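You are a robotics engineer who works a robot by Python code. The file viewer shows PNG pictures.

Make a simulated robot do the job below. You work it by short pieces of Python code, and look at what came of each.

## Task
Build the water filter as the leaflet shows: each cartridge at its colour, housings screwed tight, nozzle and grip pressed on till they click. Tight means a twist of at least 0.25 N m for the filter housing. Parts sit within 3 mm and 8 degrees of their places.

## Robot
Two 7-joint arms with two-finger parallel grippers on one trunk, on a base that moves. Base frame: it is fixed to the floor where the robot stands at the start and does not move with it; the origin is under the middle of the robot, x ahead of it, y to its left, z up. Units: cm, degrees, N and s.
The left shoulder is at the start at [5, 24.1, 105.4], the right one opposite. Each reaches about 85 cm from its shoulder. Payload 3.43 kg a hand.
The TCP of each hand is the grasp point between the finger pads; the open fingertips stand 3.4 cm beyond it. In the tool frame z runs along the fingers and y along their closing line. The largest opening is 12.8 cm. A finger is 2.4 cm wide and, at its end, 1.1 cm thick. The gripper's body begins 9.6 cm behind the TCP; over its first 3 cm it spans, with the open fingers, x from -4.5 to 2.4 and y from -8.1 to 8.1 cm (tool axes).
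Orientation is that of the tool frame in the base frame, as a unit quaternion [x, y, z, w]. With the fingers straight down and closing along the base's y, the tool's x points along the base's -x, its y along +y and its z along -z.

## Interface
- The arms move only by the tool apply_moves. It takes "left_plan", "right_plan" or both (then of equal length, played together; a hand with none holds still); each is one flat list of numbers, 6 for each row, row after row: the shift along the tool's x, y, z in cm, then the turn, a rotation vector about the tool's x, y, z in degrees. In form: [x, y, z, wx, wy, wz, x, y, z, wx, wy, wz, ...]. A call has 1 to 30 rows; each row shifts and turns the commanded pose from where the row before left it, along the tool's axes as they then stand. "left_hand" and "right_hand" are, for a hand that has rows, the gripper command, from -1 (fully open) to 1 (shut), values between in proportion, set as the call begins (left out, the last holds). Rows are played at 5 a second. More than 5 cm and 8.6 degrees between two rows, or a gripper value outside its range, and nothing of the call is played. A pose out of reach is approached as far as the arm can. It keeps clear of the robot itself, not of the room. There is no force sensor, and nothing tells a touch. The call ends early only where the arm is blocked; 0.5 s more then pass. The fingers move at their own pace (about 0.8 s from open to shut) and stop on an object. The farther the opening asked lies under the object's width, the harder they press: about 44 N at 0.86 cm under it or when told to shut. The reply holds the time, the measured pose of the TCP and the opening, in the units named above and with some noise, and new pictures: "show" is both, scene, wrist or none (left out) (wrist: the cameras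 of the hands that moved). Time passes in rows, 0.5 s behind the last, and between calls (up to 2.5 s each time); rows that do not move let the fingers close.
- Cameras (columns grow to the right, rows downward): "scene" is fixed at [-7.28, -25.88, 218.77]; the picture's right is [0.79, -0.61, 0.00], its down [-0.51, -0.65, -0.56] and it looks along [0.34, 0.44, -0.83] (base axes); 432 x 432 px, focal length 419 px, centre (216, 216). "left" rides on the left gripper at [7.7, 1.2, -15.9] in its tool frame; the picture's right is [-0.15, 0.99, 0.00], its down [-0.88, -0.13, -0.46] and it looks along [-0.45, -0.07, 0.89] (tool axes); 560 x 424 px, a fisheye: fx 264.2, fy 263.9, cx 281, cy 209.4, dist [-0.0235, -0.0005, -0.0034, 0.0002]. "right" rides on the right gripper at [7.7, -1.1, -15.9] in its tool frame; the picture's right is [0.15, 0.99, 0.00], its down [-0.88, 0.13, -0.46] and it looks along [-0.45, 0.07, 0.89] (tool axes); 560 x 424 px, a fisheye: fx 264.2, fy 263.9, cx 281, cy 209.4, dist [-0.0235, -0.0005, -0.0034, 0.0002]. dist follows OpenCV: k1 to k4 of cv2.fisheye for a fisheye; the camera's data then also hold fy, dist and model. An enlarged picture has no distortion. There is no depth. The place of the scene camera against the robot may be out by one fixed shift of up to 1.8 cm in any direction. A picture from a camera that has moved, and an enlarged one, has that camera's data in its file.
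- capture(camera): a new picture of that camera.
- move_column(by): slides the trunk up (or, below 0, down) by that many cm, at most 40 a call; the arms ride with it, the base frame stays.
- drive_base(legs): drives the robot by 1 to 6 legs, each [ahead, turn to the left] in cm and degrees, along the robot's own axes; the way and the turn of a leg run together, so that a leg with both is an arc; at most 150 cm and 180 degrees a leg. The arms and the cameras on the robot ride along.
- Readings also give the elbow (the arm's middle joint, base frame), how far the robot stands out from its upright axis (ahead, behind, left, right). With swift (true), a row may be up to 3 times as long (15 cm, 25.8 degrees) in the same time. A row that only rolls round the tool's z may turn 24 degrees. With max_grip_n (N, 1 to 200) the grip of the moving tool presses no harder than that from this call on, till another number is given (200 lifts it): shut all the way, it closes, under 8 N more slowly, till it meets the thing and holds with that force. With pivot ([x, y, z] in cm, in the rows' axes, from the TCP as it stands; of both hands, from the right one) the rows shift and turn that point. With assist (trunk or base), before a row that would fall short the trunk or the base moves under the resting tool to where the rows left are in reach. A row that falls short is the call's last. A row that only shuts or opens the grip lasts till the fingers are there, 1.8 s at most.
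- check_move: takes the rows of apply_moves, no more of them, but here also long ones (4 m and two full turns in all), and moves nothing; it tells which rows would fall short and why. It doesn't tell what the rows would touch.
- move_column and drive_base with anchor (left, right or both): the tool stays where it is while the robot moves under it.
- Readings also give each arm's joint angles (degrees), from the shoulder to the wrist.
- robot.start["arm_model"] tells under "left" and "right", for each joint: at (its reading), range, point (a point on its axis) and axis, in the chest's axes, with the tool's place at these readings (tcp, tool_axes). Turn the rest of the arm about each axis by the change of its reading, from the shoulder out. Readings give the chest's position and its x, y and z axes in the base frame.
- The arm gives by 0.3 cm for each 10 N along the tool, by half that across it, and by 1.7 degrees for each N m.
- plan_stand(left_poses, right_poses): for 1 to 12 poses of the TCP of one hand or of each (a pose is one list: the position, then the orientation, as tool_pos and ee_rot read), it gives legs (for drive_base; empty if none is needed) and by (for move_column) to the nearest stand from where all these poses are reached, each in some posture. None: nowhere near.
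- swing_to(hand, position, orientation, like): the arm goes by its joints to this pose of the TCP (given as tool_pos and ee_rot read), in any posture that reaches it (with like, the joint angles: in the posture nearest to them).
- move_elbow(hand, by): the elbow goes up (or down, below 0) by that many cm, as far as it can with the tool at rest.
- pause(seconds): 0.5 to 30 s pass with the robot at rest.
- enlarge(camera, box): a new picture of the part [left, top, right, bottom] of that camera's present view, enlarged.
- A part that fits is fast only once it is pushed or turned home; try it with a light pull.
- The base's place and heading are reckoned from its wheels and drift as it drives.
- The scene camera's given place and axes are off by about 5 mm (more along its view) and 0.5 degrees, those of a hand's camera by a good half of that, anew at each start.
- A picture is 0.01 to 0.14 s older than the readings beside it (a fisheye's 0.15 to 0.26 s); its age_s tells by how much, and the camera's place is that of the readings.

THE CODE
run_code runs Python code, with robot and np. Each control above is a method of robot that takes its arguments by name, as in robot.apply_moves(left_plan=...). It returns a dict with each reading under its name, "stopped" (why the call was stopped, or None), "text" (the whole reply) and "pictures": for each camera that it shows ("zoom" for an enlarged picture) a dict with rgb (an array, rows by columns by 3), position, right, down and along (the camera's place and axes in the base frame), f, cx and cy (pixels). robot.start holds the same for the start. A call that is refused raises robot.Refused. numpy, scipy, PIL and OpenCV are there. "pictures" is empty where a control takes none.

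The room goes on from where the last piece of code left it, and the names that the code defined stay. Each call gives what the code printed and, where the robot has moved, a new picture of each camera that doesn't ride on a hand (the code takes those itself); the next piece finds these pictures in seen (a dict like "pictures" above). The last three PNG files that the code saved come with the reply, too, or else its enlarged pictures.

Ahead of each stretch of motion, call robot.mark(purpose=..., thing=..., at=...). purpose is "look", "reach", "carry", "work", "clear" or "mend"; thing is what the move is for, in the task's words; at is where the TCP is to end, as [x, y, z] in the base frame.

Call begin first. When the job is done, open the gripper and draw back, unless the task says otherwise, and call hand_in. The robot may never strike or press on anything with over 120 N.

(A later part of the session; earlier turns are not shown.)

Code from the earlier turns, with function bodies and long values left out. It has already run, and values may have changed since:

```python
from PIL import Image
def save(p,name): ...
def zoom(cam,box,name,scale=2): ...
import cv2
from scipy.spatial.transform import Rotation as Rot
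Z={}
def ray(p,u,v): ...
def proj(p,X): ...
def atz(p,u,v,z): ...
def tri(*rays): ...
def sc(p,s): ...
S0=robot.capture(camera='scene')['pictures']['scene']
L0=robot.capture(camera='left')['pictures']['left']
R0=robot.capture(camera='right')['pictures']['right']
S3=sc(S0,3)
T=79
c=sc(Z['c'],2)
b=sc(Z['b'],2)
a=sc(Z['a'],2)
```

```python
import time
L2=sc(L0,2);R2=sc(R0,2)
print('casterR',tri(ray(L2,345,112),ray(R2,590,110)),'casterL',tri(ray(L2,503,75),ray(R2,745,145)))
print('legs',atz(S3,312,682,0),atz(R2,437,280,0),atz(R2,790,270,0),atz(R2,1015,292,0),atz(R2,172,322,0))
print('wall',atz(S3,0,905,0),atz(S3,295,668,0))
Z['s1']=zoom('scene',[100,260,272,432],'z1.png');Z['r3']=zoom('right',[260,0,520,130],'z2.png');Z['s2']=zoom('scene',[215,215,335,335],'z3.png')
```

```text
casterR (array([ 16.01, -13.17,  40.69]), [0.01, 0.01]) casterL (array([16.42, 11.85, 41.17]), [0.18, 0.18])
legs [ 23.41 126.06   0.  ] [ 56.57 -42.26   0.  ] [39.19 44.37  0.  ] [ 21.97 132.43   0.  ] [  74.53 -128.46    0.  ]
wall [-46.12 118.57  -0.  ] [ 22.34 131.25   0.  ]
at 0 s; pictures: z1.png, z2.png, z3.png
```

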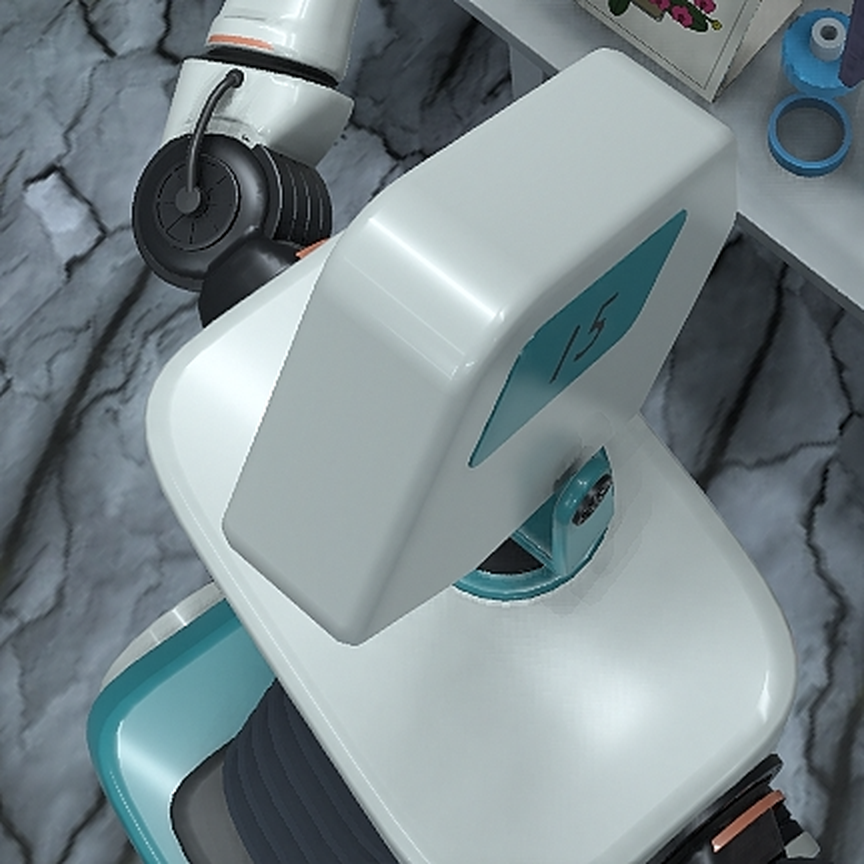

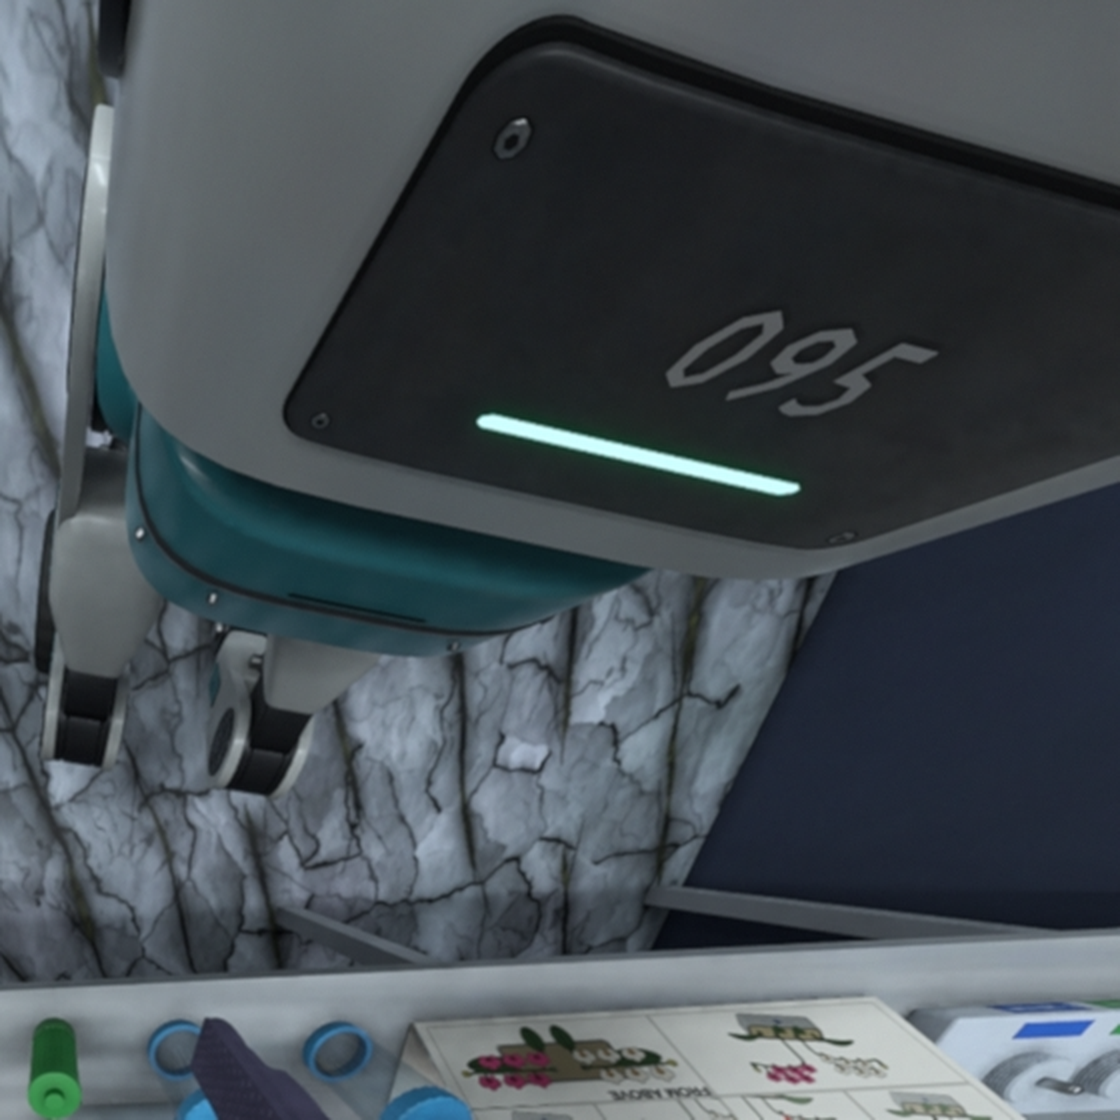

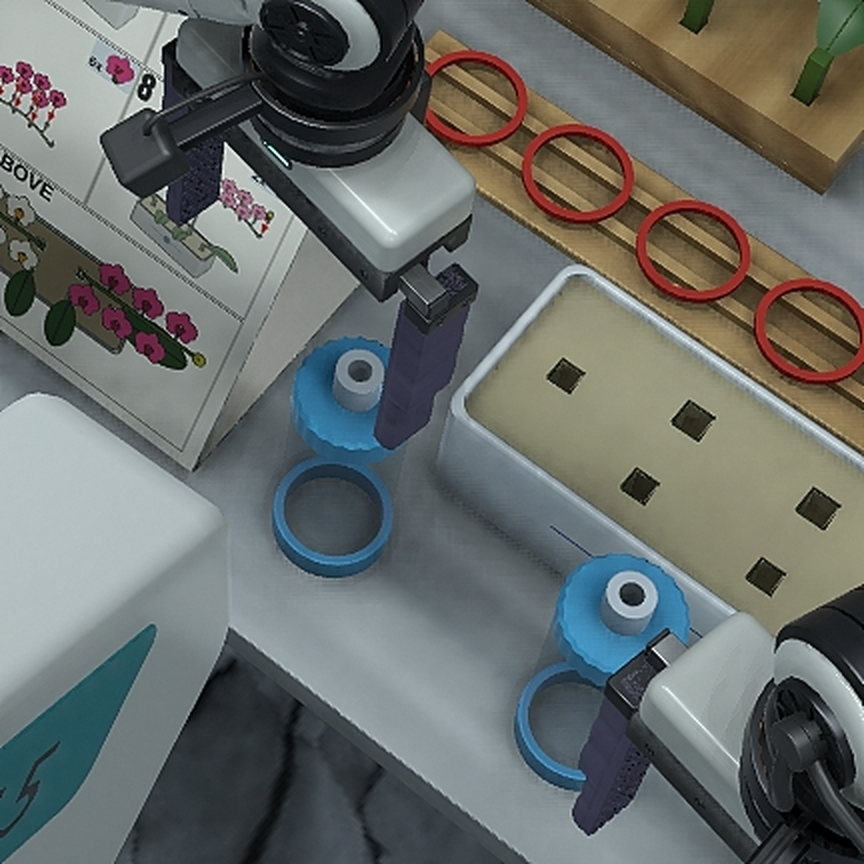

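```python
r=robot.capture(camera='scene');print(r.keys());print(r['text'])
def mosaic(x0,y0,x1,y1):
    W=(x1-x0)*6;H=(y1-y0)*6;M=np.zeros((H+432,W+432,3),np.uint8)
    for y in range(y0,y1,72):
        for x in range(x0,x1,72):
            p=robot.enlarge(camera='scene',box=[x,y,x+72,y+72])['pictures']['zoom']
            M[(y-y0)*6:(y-y0)*6+432,(x-x0)*6:(x-x0)*6+432]=p['rgb']
    q=dict(S0);q['f']=S0['f']*6;q['cx']=(216-x0)*6;q['cy']=(216-y0)*6;q['rgb']=M[:H,:W];return q
M=mosaic(125,50,240,180)
src=np.float32([[459,178],[680,307],[612,498],[413,372]])*2-np.float32([125*6,50*6])
dst=np.float32([[20,20],[1420,20],[1420,1220],[20,1220]])
Image.fromarray(cv2.warpPerspective(M['rgb'],cv2.getPerspectiveTransform(src,dst),(1440,1240),flags=cv2.INTER_CUBIC)).save('z1.png')
```

```text
dict_keys(['stopped', 'text', 'taken', 'pictures'])
taken
at 0 s; pictures: z1.png
```

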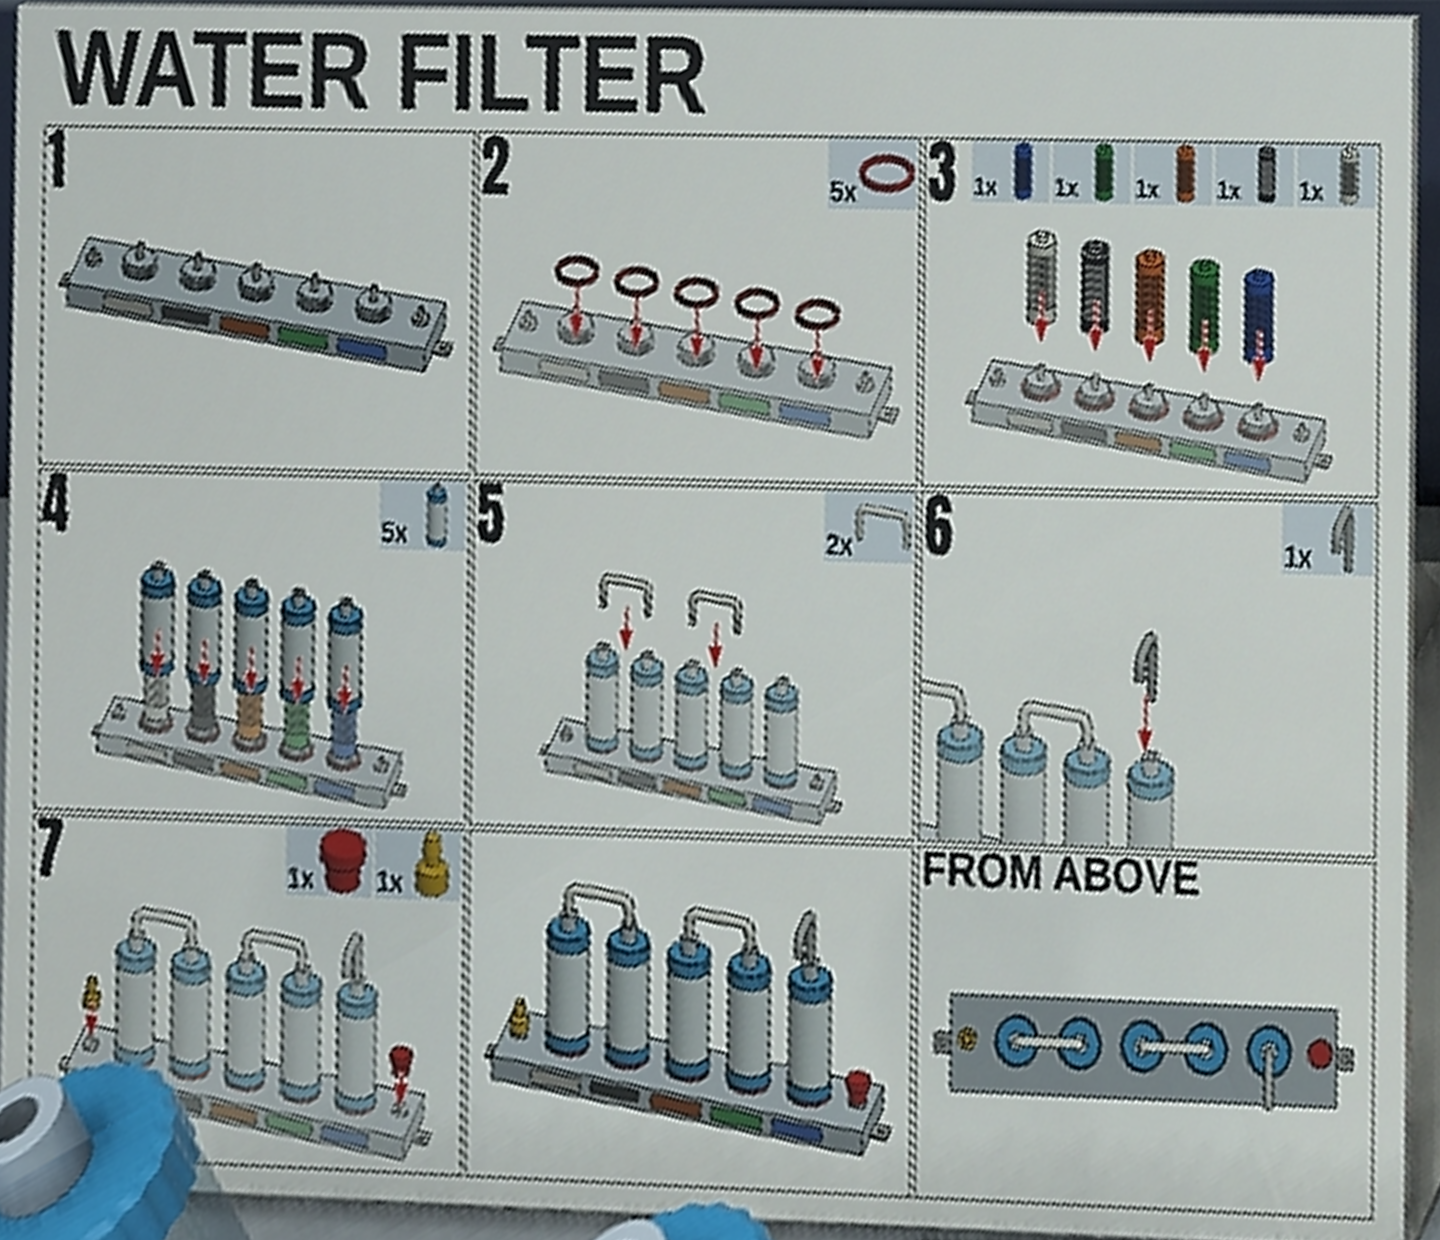

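```python
TH=np.radians(11.1)
RT=Rot.from_euler('z',TH).as_matrix()  # table->base
def toT(X): return np.array(X,float)@RT
def toB(X): return np.array(X,float)@RT.T
def atb(p,u,v,b,ax=1):
    o,d=ray(p,u,v);o=toT(o);d=toT(d);return o+d*(b-o[ax])/d[ax]
print('orch bottom R',toT(atz(L2,615,242,79)),toT(atz(S3,727,838,79)),'bottom L',toT(atz(L2,1003,148,79)),toT(atz(sc(Z['r3'],2),878,997,79)))
print('TR',atb(sc(Z['r1'],2),605,370,12.5),'TL',atb(S3,535,458,54),atb(S3,535,458,53))
print('wf',toT(atz(S3,612,498,79)),atb(S3,680,307,58.9),atb(S3,459,178,100.5))
print('leaves',[atb(S3,u,v,83,0) for u,v in [(895,521),(985,577),(1015,625)]], toT(atz(S3,935,652,81.5)))
print('stem',toT(atz(S3,1222,787,81.5)),[atb(S3,u,v,83,0) for u,v in [(1100,637),(1240,680),(1245,735)]])
print('pot',[toT(atz(sc(Z['b'],2),u,v,85.5)) for u,v in [(283,448),(135,612),(825,825)]])
AM=robot.start['arm_model']
def fk(side,q):
    m=AM[side];Rr=np.eye(3);t=np.zeros(3);pts=[]
    for i in range(7):
        p=np.array(m['point'][i]);a=np.array(m['axis'][i]);a=a/np.linalg.norm(a)
        pts.append(Rr@p+t)
        Ri=Rot.from_rotvec(a*np.radians(q[i]-m['at'][i])).as_matrix()
        t=Rr@(p-Ri@p)+t;Rr=Rr@Ri
    return Rr@np.array(m['tcp'])+t,Rr@np.array(m['tool_axes']).T,np.array(pts)
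print(fk('right',AM['right']['at']))
print(fk('right',[0,0,0,0,0,0,0]));print(fk('left',[0,0,0,0,0,0,0]))
```

```text
orch bottom R [42.45 13.4  79.  ] [44.13 12.16 79.  ] bottom L [41.76 56.16 79.  ] [42.33 58.09 79.  ]
TR [ 56.7   12.5  106.93] TL [ 56.96  54.   106.09] [ 56.07  53.   107.54]
wf [75.28 58.87 79.  ] [ 89.81  58.9  104.99] [ 89.42 100.5  105.49]
leaves [array([83.  , 18.3 , 98.81]), array([83.  ,  5.26, 98.69]), array([83.  , -0.26, 93.85])] [81.79  7.71 81.5 ]
stem [ 88.17 -29.94  81.5 ] [array([ 83.  ,  -9.71, 100.31]), array([ 83.  , -24.41, 106.33]), array([ 83.  , -28.12,  98.91])]
pot [array([62.43,  2.99, 85.5 ]), array([52.2 ,  3.16, 85.5 ]), array([ 62.49, -22.84,  85.5 ])]
(array([ 34.18, -14.85,   3.63]), array([[-1.,  0.,  0.],
       [ 0.,  1.,  0.],
       [ 0.,  0., -1.]]), array([[  5.  , -17.68,   0.  ],
       [  5.  , -24.12,   0.  ],
       [ 11.56, -29.57,   3.71],
       [ 27.54, -40.74,  13.44],
       [ 30.7 , -32.99,  18.55],
       [ 34.18, -14.85,  27.23],
       [ 34.18, -14.85,  21.73]]))
(array([  5.  , -24.13, -84.61]), array([[-1.,  0.,  0.],
       [ 0.,  1., -0.],
       [-0., -0., -1.]]), array([[  5.  , -17.68,   0.  ],
       [  5.  , -24.12,   0.  ],
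       [  4.99, -24.12,  -9.3 ],
       [  7.  , -24.12, -31.  ],
       [  5.  , -24.13, -40.6 ],
       [  5.  , -24.12, -61.01],
       [  5.  , -24.12, -66.51]]))
(array([  5.01,  24.11, -84.6 ]), array([[-1., -0., -0.],
       [-0.,  1.,  0.],
       [ 0.,  0., -1.]]), array([[  5.  ,  17.67,   0.  ],
       [  5.  ,  24.11,   0.  ],
       [  5.  ,  24.11,  -9.31],
       [  6.99,  24.11, -31.  ],
       [  4.99,  24.1 , -40.61],
       [  5.  ,  24.1 , -61.  ],
       [  5.01,  24.1 , -66.5 ]]))
at 0 s; pictures: none, as the robot has not moved
```

```python
# tool frame now: x=-X, y=+Y, z=-Z ; test moves relative to present robot (trunk 16 lower than planned)
def chk(pts):
    p=np.array(robot.start['right_tool_pos']);rows=[]
    for q in pts:
        d=np.array(q)-p;rows+= [-d[0],d[1],-d[2],0,0,0];p=np.array(q,float)
    r=robot.check_move(right_plan=[float(x) for x in rows]);print(r['text']);return r
r=chk([[30,-32,92],[20,-58,85],[20,-58,67]]);print(r.keys())
r=chk([[30,-32,92],[15,-58,85],[15,-75,80],[15,-75,70]])
r=chk([[30,-32,96],[35,-38,92],[35,-38,67]])
for i in range(3):
    p=robot.capture(camera='right')['pictures']['right'];print(p['position'],np.round(p['along']*1000,1),p['age_s'],np.abs(p['rgb'].astype(int)-R0['rgb']).mean())
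```

```text
right hand would fall short: row 2, 3 (row 2: joint 7 at its end (1 is at the shoulder); short by 7.5 cm and 0.0 degrees; another posture of the arm reaches the last pose; with assist the robot looks for a place from which the rows are in reach)
dict_keys(['stopped', 'text', 'right hand would fall short', 'pictures'])
right hand would fall short: row 2, 3, 4 (row 2: joint 7 at its end (1 is at the shoulder); short by 9.6 cm and 0.0 degrees; another posture of the arm reaches the last pose; with assist the robot looks for a place from which the rows are in reach)
every row is in reach
[ 26.47 -15.88 124.86] [ 450.7   66.8 -890.2] 0.231 8.938095238095238
[ 26.47 -15.88 124.86] [ 450.7   66.8 -890.2] 0.231 7.605233602875113
[ 26.47 -15.88 124.86] [ 450.7   66.8 -890.2] 0.231 3.221519822551662
at 0 s; pictures: scene
```

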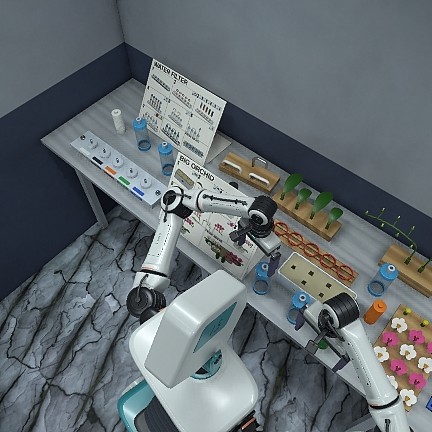

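```python
LOG=[]
class St: pass
st=St(); st.r=robot.start; st.th=TH; st.t=np.zeros(3)   # table = Rz(-th)*(odo) + t
def RO(): return Rot.from_euler('z',-st.th).as_matrix()
def o2t(X): return np.array(X,float)@RO().T+st.t
def t2o(X): return (np.array(X,float)-st.t)@RO()
def camT(p):
    q=dict(p);R_=RO();q['position']=o2t(p['position'])
    for k in('right','down','along'):q[k]=R_@np.array(p[k])
    return q
def pose(r=None):
    r=r or st.r
    return o2t(r['right_tool_pos']),Rot.from_matrix(RO())*Rot.from_quat(r['right_ee_rot'])
def ORI(psi,tilt=0):
    # tool z down, tool x at azimuth psi; tilt about tool y (positive: fingers lean toward +x tool)
    return Rot.from_euler('z',psi,degrees=True)*Rot.from_euler('x',180,degrees=True)*Rot.from_euler('y',tilt,degrees=True)
def desc(R_):
    m=R_.as_matrix();return 'psi %.2f zaxis(deg) %s'%(np.degrees(np.arctan2(m[1,0],m[0,0])),np.degrees(m[:2,2]))
def took(r,show=True):
    st.r=r;LOG.append({k:v for k,v in r.items() if k!='pictures'})
    if show:
        p,R_=pose();b=r['robot x, y, heading']
        print('t',r['t'],'stop',r['stopped'],'| tcp',p,desc(R_),'w',r['right_gripper_width'],'| q',r['right_joint angles'],'elbow',o2t(r['right_elbow']),'| base',o2t([b[0],b[1],0])[:2],'%.1f'%(b[2]-np.degrees(st.th)),'chest',o2t(r['chest position']))
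    return r
def mark(purpose,thing,at): robot.mark(purpose=purpose,thing=thing,at=[float(x) for x in np.round(t2o(at),1)])
mark('reach','seal ring',[69.9,13.8,83.5])
r=took(robot.move_column(by=16))
r=took(robot.drive_base(legs=[[12.2,0],[0,101.1]]));print(r['text'])
```

```text
t 2.6 stop None | tcp [ 30.66 -21.27 124.91] psi 168.90 zaxis(deg) [-0.02 -0.11] w 12.77 | q [119.3, 36.0, -72.8, 103.6, -55.7, 115.1, -100.7] elbow [ 19.17 -45.31 134.72] | base [-0.07 -0.47] -11.1 chest [  0.06  -0.05 121.34]
t 8.1 stop None | tcp [ 25.32  32.4  124.95] psi -87.61 zaxis(deg) [-0.09 -0.07] w 12.77 | q [119.3, 35.9, -72.7, 103.4, -55.7, 115.3, -100.8] elbow [ 51.68  26.76 134.83] | base [11.96 -2.58] 92.5 chest [ 12.03  -2.33 121.24]
t: 8.1
left_tool_pos: [-13.91, 35.56, 120.75]
left_ee_rot: [0.785, -0.619, 0.001, 0.0]
left_gripper_width: 12.82
left_joint angles: [110.1, 37.1, -73.1, 98.2, 112.1, -115.3, 68.6]
left_elbow: [-34.82, 18.6, 130.85]
right_tool_pos: [18.61, 36.67, 124.95]
right_ee_rot: [0.785, -0.619, 0.0, 0.001]
right_gripper_width: 12.77
right_joint angles: [119.3, 35.9, -72.7, 103.4, -55.7, 115.3, -100.8]
right_elbow: [45.56, 36.21, 134.83]
trunk travel left (down, up): [-38.5, 1.6]
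robot x, y, heading: [12.23, -0.23, 103.6]
stands out: [45.1, 28.0, 48.1, 47.4]
chest position: [12.25, 0.03, 121.24]
chest axes: [[-0.2341, 0.9722, -0.0001], [-0.9722, -0.2341, 0.0002], [0.0001, 0.0001, 1.0]]
at 8 s; pictures: scene
```

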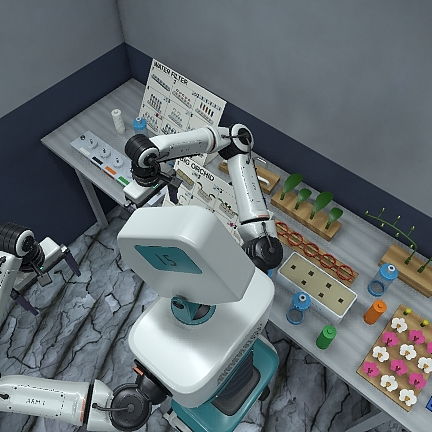

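```python
def cap(cam='right'): return robot.capture(camera=cam)['pictures'][cam]
def show(p,name,s=2,pts=None,curves=None,crop=None):
    im=cv2.resize(p['rgb'],None,fx=s,fy=s,interpolation=cv2.INTER_CUBIC) if s!=1 else p['rgb'].copy()
    im=np.ascontiguousarray(im)
    for C in (curves or []):
        uv=np.atleast_2d(proj(p,C))*s-0.5
        for u,v in uv:
            if abs(u)<1e4 and abs(v)<1e4: cv2.circle(im,(int(round(u*16)),int(round(v*16))),10,(255,255,0),-1,cv2.LINE_AA,4)
    if pts is not None:
        for u,v in np.atleast_2d(proj(p,pts))*s-0.5:
            if abs(u)<1e4 and abs(v)<1e4: cv2.drawMarker(im,(int(round(u)),int(round(v))),(255,0,255),cv2.MARKER_CROSS,12,1)
    if crop: im=im[crop[1]:crop[3],crop[0]:crop[2]]
    if name: Image.fromarray(im).save(name)
    return im
R1=cap();show(camT(R1),'right.png',2,pts=[[50.3,102.1,83.5],[50.3,85,83.5],[50.3,68,83.5],[43,12.5,79],[43,55,79],[46,5.6,94.3]],curves=[[[38.5,b,79] for b in range(-40,126,2)]])
S1=cap('scene');show(S1,'scene.png',3)
zoom('scene',[110,130,230,250],'z1.png')
```

```text
at 8 s; pictures: right.png, scene.png, z1.png
```

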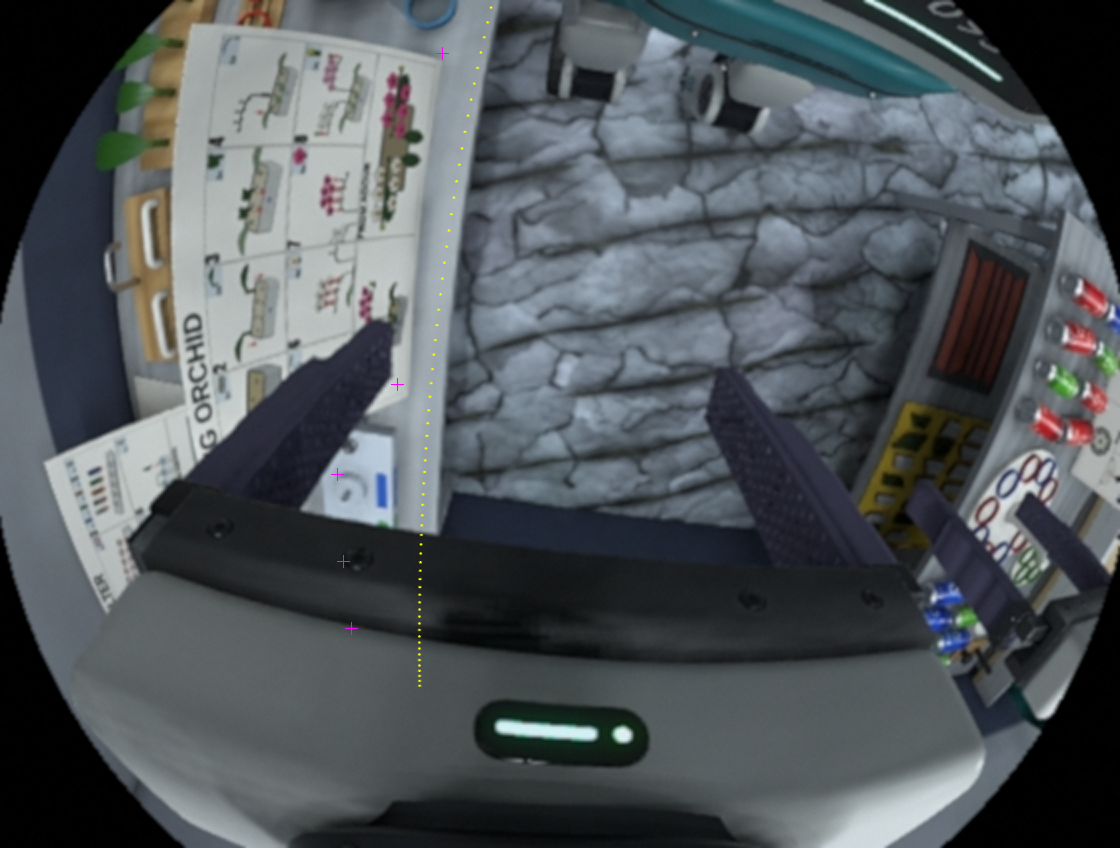

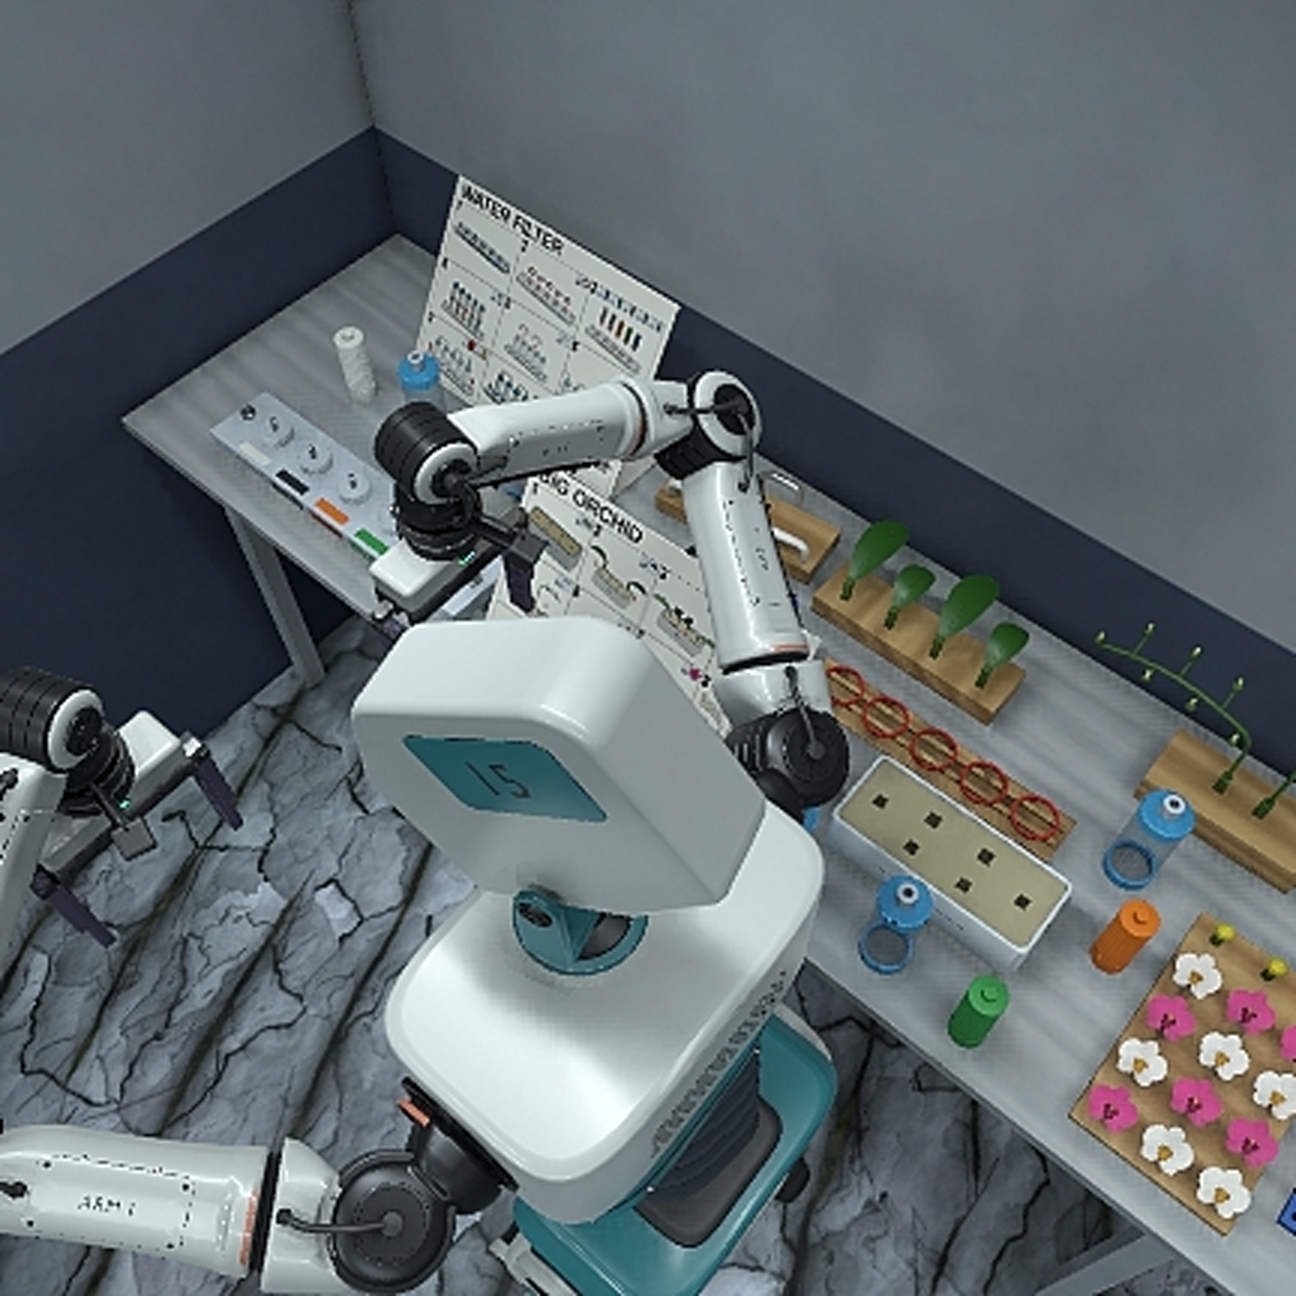

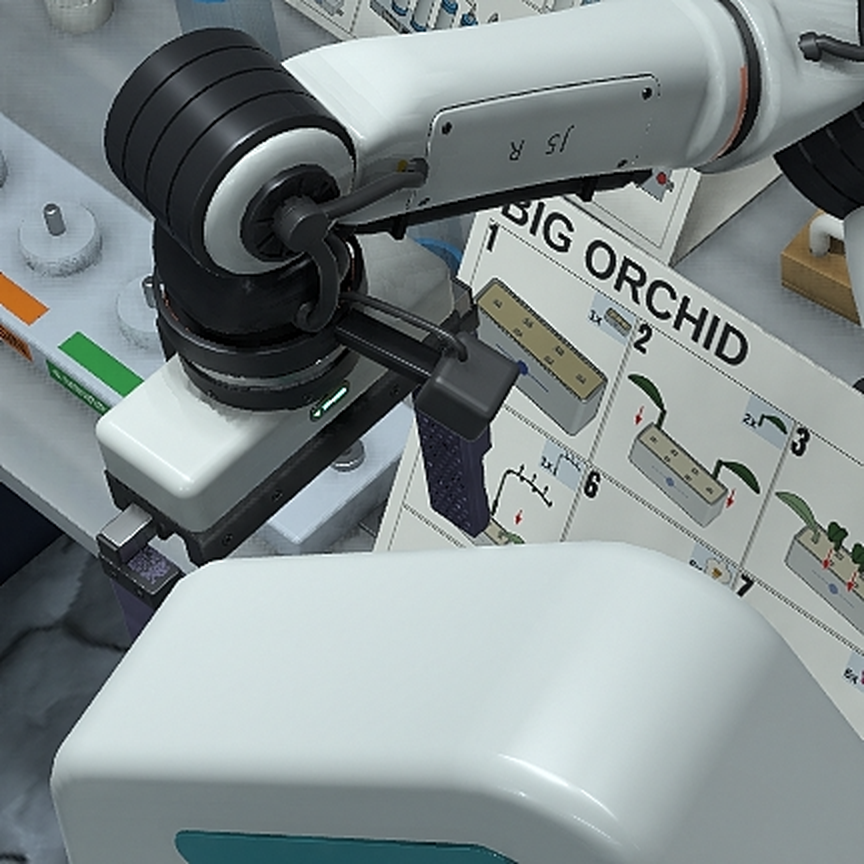

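```python
L1=cap('left');show(camT(L1),'left.png',2)
R1T=sc(camT(R1),2)
print(atz(R1T,1065,212,79),atz(R1T,1065,212,90),atz(R1T,895,198,0))
Z['r4']=zoom('right',[40,60,160,200],'z1.png')
Z['s3']=zoom('scene',[280,280,372,372],'z2.png')
```

```text
[-56.03   1.03  79.  ] [-41.31   5.28  90.  ] [-71.19   3.66   0.  ]
at 8 s; pictures: left.png, z1.png, z2.png
```

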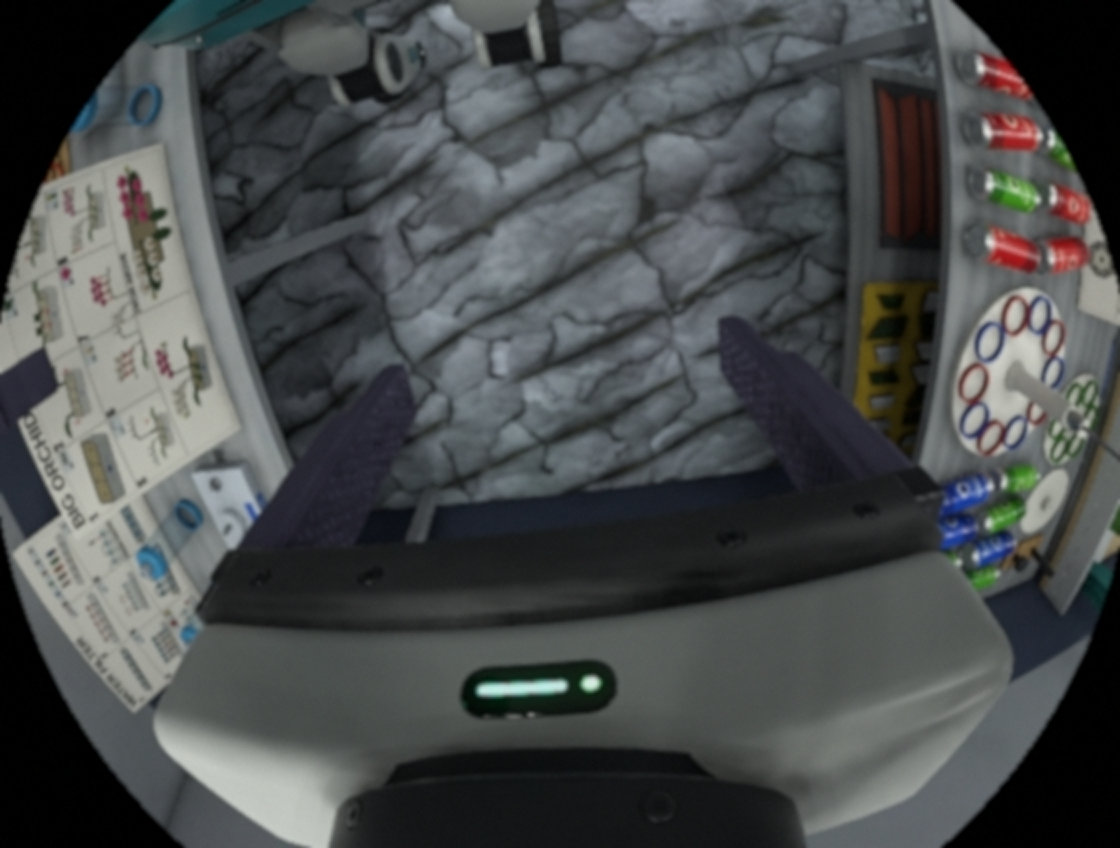

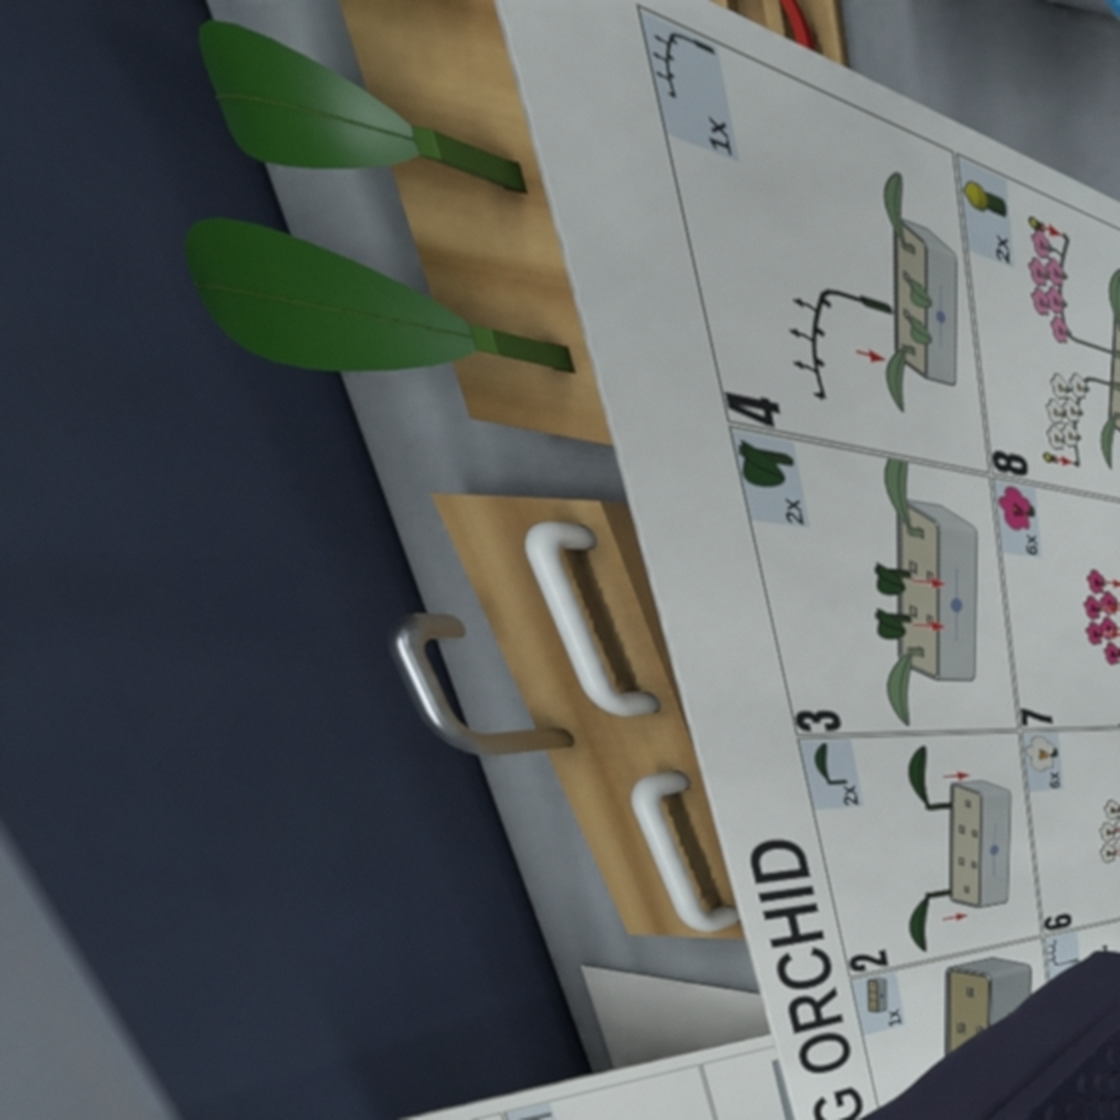

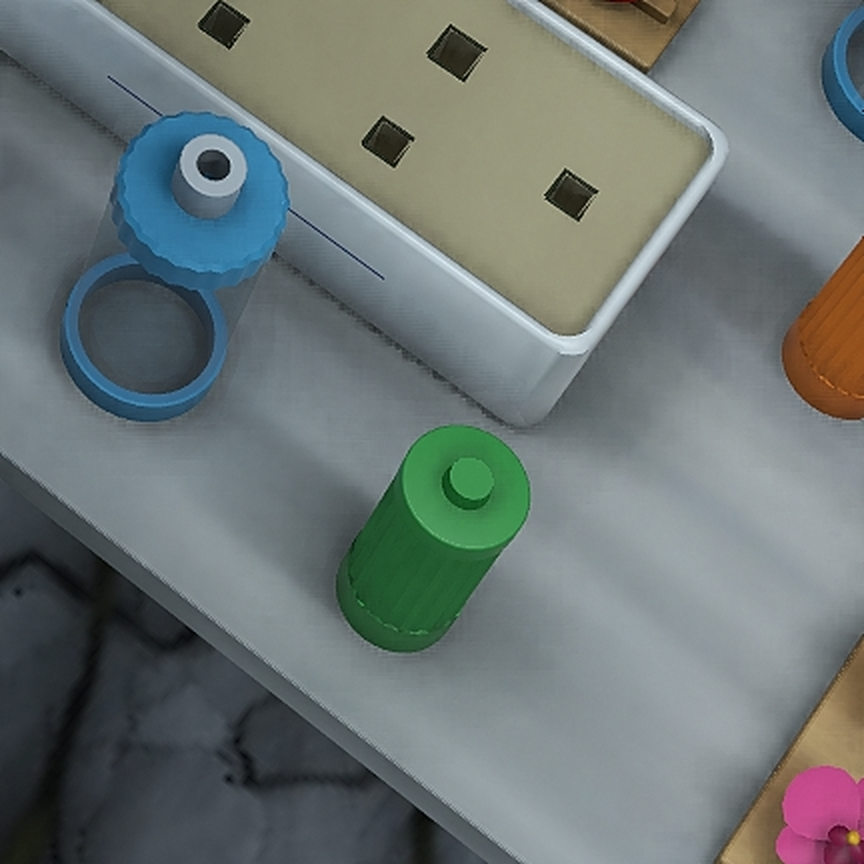

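```python
from scipy.optimize import least_squares
def T0(p):
    q=dict(p);q['position']=toT(p['position'])
    for k in('right','down','along'):q[k]=toT(p[k])
    return q
def adj(p,x):
    q=dict(p);R_=Rot.from_rotvec(np.radians(x[3:6])).as_matrix();q['position']=np.array(p['position'])+x[:3]
    for k in('right','down','along'):q[k]=R_@np.array(p[k])
    return q
V={k:T0(sc(Z[k],2)) for k in Z};V['L']=T0(L2);V['R']=T0(R2);V['S']=T0(S3)
obs=dict(H3=[('s2',360,373),('l1',303,582)],H4=[('s3',213,165),('L',287,448)],G=[('s3',470,478),('L',201,443),('R',564,450)],
 h1=[('s2',566,376),('l1',273,881)],h2=[('s2',693,420),('l1',80,1012),('R',734,551)],h3=[('s2',640,485),('L',433,468),('R',740,517)],h5=[('s3',388,141),('L',387,531),('R',668,522)],h6=[('s3',571,195),('R',602,546)],
 BR=[('s2',193,470),('l1',581,120),('R',890,378)],BL=[('L',1003,148),('r3',878,997)],H3b=[('s2',333,511),('l1',341,322),('R',834,403)],H4b=[('s3',145,331),('L',367,357),('R',692,402)],
 blue=[('c',635,616),('r3',1052,1028)])
names=list(obs);X0=np.array([tri(*[ray(V[k],u,v) for k,u,v in obs[n]])[0] for n in names])
def grp(k): return 0 if k in('S','a','b','c','s1','s2','s3') else (1 if k[0] in'Ll' else 2)
def res(x):
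    out=[]
    for i,n in enumerate(names):
        for k,u,v in obs[n]:
            g=grp(k);p=adj(V[k],x[g*6:g*6+6]);out+=list((proj(p,x[18+3*i:21+3*i])-[u,v])/p['f']/(0.0006 if g==0 else 0.003))
    out+=list(x[:6]/[1.2,1.2,1.2,.3,.3,.3])+list(x[6:12]/[.2,.2,.2,.2,.2,.2])+list(x[12:18]/[.2,.2,.2,.2,.2,.2])
    return np.array(out)
s=least_squares(res,np.r_[np.zeros(18),X0.ravel()]);print(s.cost,s.x[:18].reshape(3,6))
for i,n in enumerate(names):print(n,s.x[18+3*i:21+3*i])
SCX=s.x[:6].copy()
def scT(p): return adj(T0(p),SCX)
```

```text
260.60807537689834 [[-1.69  1.06  0.88 -0.12 -0.25  0.37]
 [ 0.1  -0.17 -0.01  0.21  0.17 -0.1 ]
 [-0.05  0.14 -0.01 -0.09  0.01  0.04]]
H3 [44.6   6.27 96.58]
H4 [43.99 -9.08 96.  ]
G [ 42.8  -21.32  90.92]
h1 [55.36  0.83 87.15]
h2 [57.53 -5.17 87.04]
h3 [52.94 -5.21 87.17]
h5 [ 54.85 -12.09  85.74]
h6 [ 55.84 -18.35  87.01]
BR [42.16 13.02 80.63]
BL [41.31 54.14 81.23]
H3b [44.75  6.25 81.  ]
H4b [44.19 -9.2  80.5 ]
blue [44.3  69.74 82.51]
at 8 s; pictures: none, as the robot has not moved
```

```python
def rep(x):
    for i,n in enumerate(names):
        print(n,x[18+3*i:21+3*i],[(k,np.round(proj(adj(V[k],x[grp(k)*6:grp(k)*6+6]),x[18+3*i:21+3*i])-[u,v],1).tolist()) for k,u,v in obs[n]])
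s=least_squares(res,s.x,loss='soft_l1');print(s.cost,s.x[:18].reshape(3,6));rep(s.x)
show(R0,'z1.png',5,crop=(1250,850,2350,1500));show(L0,'z2.png',5,crop=(400,600,1600,1400))
```

```text
38.81042916087907 [[-0.52  0.62  0.62  0.14  0.19  0.12]
 [ 0.01 -0.05  0.14 -0.06 -0.16  0.1 ]
 [-0.    0.04 -0.17 -0.04  0.1  -0.13]]
H3 [44.96  6.13 95.97] [('s2', [1.4, -1.2]), ('l1', [-0.5, -6.4])]
H4 [44.1  -9.3  95.93] [('s3', [0.2, -0.2]), ('L', [-0.1, -0.2])]
G [ 42.76 -21.47  90.95] [('s3', [-0.5, 1.1]), ('L', [0.2, 0.3]), ('R', [0.3, 0.8])]
h1 [55.6   0.64 86.79] [('s2', [-0.2, 0.4]), ('l1', [0.6, 1.4])]
h2 [57.62 -5.36 86.87] [('s2', [-0.6, 0.3]), ('l1', [0.7, 3.1]), ('R', [-0.5, -0.1])]
h3 [53.06 -5.41 86.98] [('s2', [-0.2, 0.2]), ('L', [0.1, 2.5]), ('R', [0.1, -1.6])]
h5 [ 55.05 -11.88  84.44] [('s3', [1.2, -20.4]), ('L', [-1.2, -38.8]), ('R', [-0.2, -1.5])]
h6 [ 55.54 -18.54  87.13] [('s3', [-0.2, -0.1]), ('R', [-0.3, 0.0])]
BR [42.36 12.95 80.26] [('s2', [-0.3, -0.2]), ('l1', [-0.7, -0.2]), ('R', [-0.3, 0.3])]
BL [41.45 54.02 81.11] [('L', [0.4, -0.8]), ('r3', [-0.2, 0.4])]
H3b [44.96  6.14 80.59] [('s2', [-0.7, 2.1]), ('l1', [1.2, 5.0]), ('R', [0.8, 0.8])]
H4b [44.23 -9.35 80.35] [('s3', [0.2, 0.3]), ('L', [0.1, 0.5]), ('R', [0.5, -0.4])]
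blue [44.6  69.42 82.54] [('c', [0.0, -0.0]), ('r3', [0.0, -0.0])]
at 8 s; pictures: z1.png, z2.png
```

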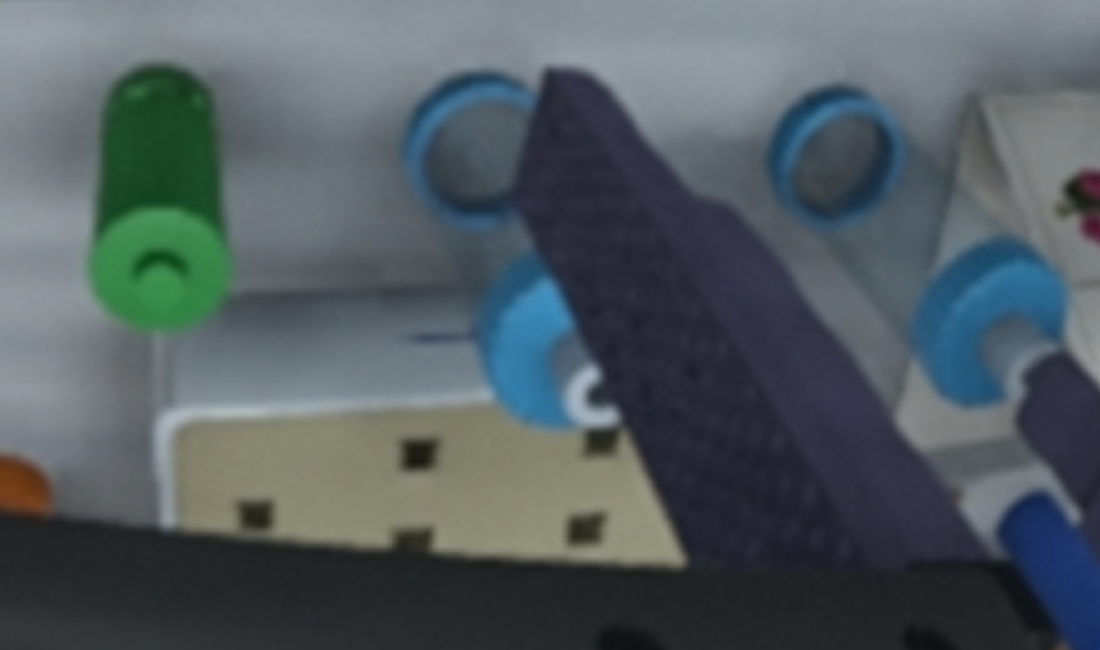

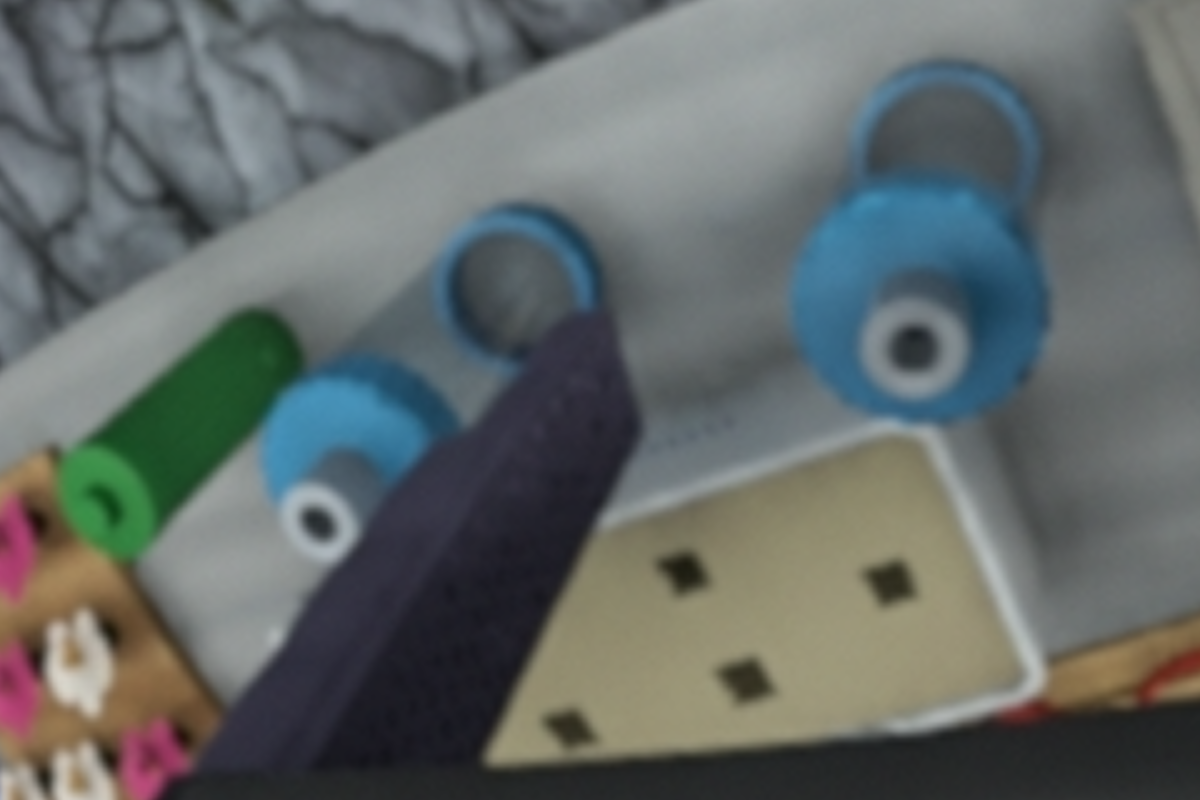

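```python
obs['h5']=[('s3',388,141),('R',668,522)];obs['h4']=[('s2',818,508),('L',387,531),('R',665,557)]
obs['H4']+=[('R',740,497)]
names=list(obs);X0=np.array([tri(*[ray(V[k],u,v) for k,u,v in obs[n]])[0] for n in names])
s=least_squares(res,np.r_[np.zeros(18),X0.ravel()],loss='soft_l1');print(s.cost,s.x[:18].reshape(3,6));rep(s.x)
SCX=s.x[:6].copy();T=80.0
S3T=scT(S3);aT=scT(sc(Z['a'],2));bT=scT(sc(Z['b'],2));cT=scT(sc(Z['c'],2))
MAP={}
for n,(p,u,v,z) in dict(tFL=(S3T,124,418,T),tBL=(S3T,397,235,T),tF2=(S3T,1110,1195,T),c1=(cT,45,208,T+3),c2=(cT,204,90,T+3),c3=(cT,746,738,T+3),c3b=(cT,752,768,T),p0=(cT,148,131,T+5),b1=(cT,237,198,T+4.5),b2=(cT,347,280,T+4.5),b3=(cT,461,365,T+4.5),b4=(cT,579,453,T+4.5),b5=(cT,702,543,T+4.5),p6=(cT,802,611,T+5),
  r1=(bT,163,247,T+1.8),r2=(bT,287,337,T+1.8),r3=(bT,426,430,T+1.8),r4=(bT,568,525,T+1.8),r5=(bT,718,625,T+1.8),t1a=(aT,202,323,T+2.5),t1b=(aT,387,415,T+2.5),t2a=(aT,487,466,T+2.5),t2b=(aT,680,562,T+2.5),sp=(aT,517,340,T+2.5),black=(aT,303,532,91),
  white=(S3T,348,334,91),orange=(S3T,1140,918,91),H1=(S3T,417,356,96),H2=(S3T,494,431,96),H5=(S3T,1173,803,96)).items():
    MAP[n]=atz(p,u,v,z);print(n,MAP[n])
MAP['green']=np.array([42.76,-21.45,91]);MAP['H3']=np.array([44.96,6.13,96]);MAP['H4']=np.array([44.1,-9.3,96]);MAP['blue']=np.array([69.2,26.3,91])
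# localise now
r4=sc(camT(Z['r4']),2)
print(atz(r4,735,918,82.5),atz(r4,685,782,82.5),atz(r4,653,704,82.5),atz(r4,590,540,82.5),atz(r4,568,739,82.5))
print(atz(R1T,437,58,80.2),atz(R1T,407,392,80.2),atz(R1T,347,488,84.5),atz(R1T,381,490,83),[atz(R1T,u,v,80) for u,v in [(490,20),(462,200),(443,330),(428,500)]])
```

```text
7.247993851613868 [[-0.08  0.56  0.64  0.17  0.35  0.09]
 [ 0.02 -0.04  0.16 -0.08 -0.22  0.13]
 [-0.01  0.02 -0.2  -0.04  0.07 -0.15]]
H3 [45.04  6.12 95.89] [('s2', [1.3, -1.2]), ('l1', [-0.5, -6.1])]
H4 [44.15 -9.32 95.95] [('s3', [0.6, -0.9]), ('L', [-0.2, -0.1]), ('R', [0.1, -1.0])]
G [ 42.78 -21.48  90.95] [('s3', [-0.1, 1.0]), ('L', [0.1, -0.1]), ('R', [0.4, 1.1])]
h1 [55.64  0.62 86.74] [('s2', [0.1, -0.1]), ('l1', [-0.2, -0.4])]
h2 [57.65 -5.39 86.84] [('s2', [-0.3, -0.2]), ('l1', [-0.3, 0.8]), ('R', [-0.5, -0.2])]
h3 [53.09 -5.42 86.93] [('s2', [-0.1, 0.1]), ('L', [0.0, 1.7]), ('R', [0.1, -1.8])]
h5 [ 52.83 -12.54  87.44] [('s3', [-0.2, -0.0]), ('R', [-0.2, 0.1])]
h6 [ 55.47 -18.56  87.2 ] [('s3', [-0.1, -0.1]), ('R', [-0.2, 0.0])]
BR [42.41 12.96 80.17] [('s2', [-0.3, -0.3]), ('l1', [-0.9, -0.5]), ('R', [-0.5, 0.3])]
BL [41.5  54.1  81.02] [('L', [0.3, -0.5]), ('r3', [-0.1, 0.3])]
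H3b [45.    6.14 80.52] [('s2', [-0.6, 1.9]), ('l1', [1.2, 4.0]), ('R', [0.8, 0.8])]
H4b [44.26 -9.36 80.32] [('s3', [0.6, 0.0]), ('L', [0.1, -0.0]), ('R', [0.6, -0.4])]
blue [44.65 69.36 82.54] [('c', [-0.1, 0.1]), ('r3', [-0.0, 0.1])]
h4 [ 57.64 -12.45  86.86] [('s2', [-0.6, 0.1]), ('L', [0.2, 1.0]), ('R', [-0.6, -0.3])]
tFL [ 37.07 126.65  80.  ]
tBL [ 93.52 126.86  80.  ]
tF2 [ 37.49 -42.09  80.  ]
c1 [ 42.66 111.28  83.  ]
c2 [ 53.42 111.7   83.  ]
c3 [42.97 59.99 83.  ]
c3b [43.17 60.37 80.  ]
p0 [ 48.69 109.6   85.  ]
b1 [ 48.87 102.93  84.5 ]
b2 [48.86 94.4  84.5 ]
b3 [48.84 85.85 84.5 ]
b4 [48.83 77.31 84.5 ]
b5 [48.89 68.81 84.5 ]
p6 [48.92 62.01 85.  ]
r1 [68.57 14.87 81.8 ]
r2 [68.35  7.98 81.8 ]
r3 [68.44  0.74 81.8 ]
r4 [68.52 -6.42 81.8 ]
r5 [ 68.63 -13.72  81.8 ]
t1a [78.21 52.15 82.5 ]
t1b [79.34 43.64 82.5 ]
t2a [79.89 39.1  82.5 ]
t2b [81.02 30.62 82.5 ]
sp [85.65 42.17 82.5 ]
black [67.48 38.33 91.  ]
white [ 65.09 103.8   91.  ]
orange [ 60.21 -29.13  91.  ]
H1 [65.42 88.14 96.  ]
H2 [62.33 69.85 96.  ]
H5 [ 71.52 -25.12  96.  ]
[77.78 53.8  82.5 ] [78.88 45.09 82.5 ] [79.64 40.63 82.5 ] [80.84 32.2  82.5 ] [85.24 43.72 82.5 ]
[43.15 13.4  80.2 ] [41.39 55.27 80.2 ] [48.5  69.29 84.5 ] [43.88 69.61 83.  ] [array([38.11,  7.95, 80.  ]), array([37.33, 30.08, 80.  ]), array([37.48, 46.18, 80.  ]), array([37.55, 72.12, 80.  ])]
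at 8 s; pictures: none, as the robot has not moved
```

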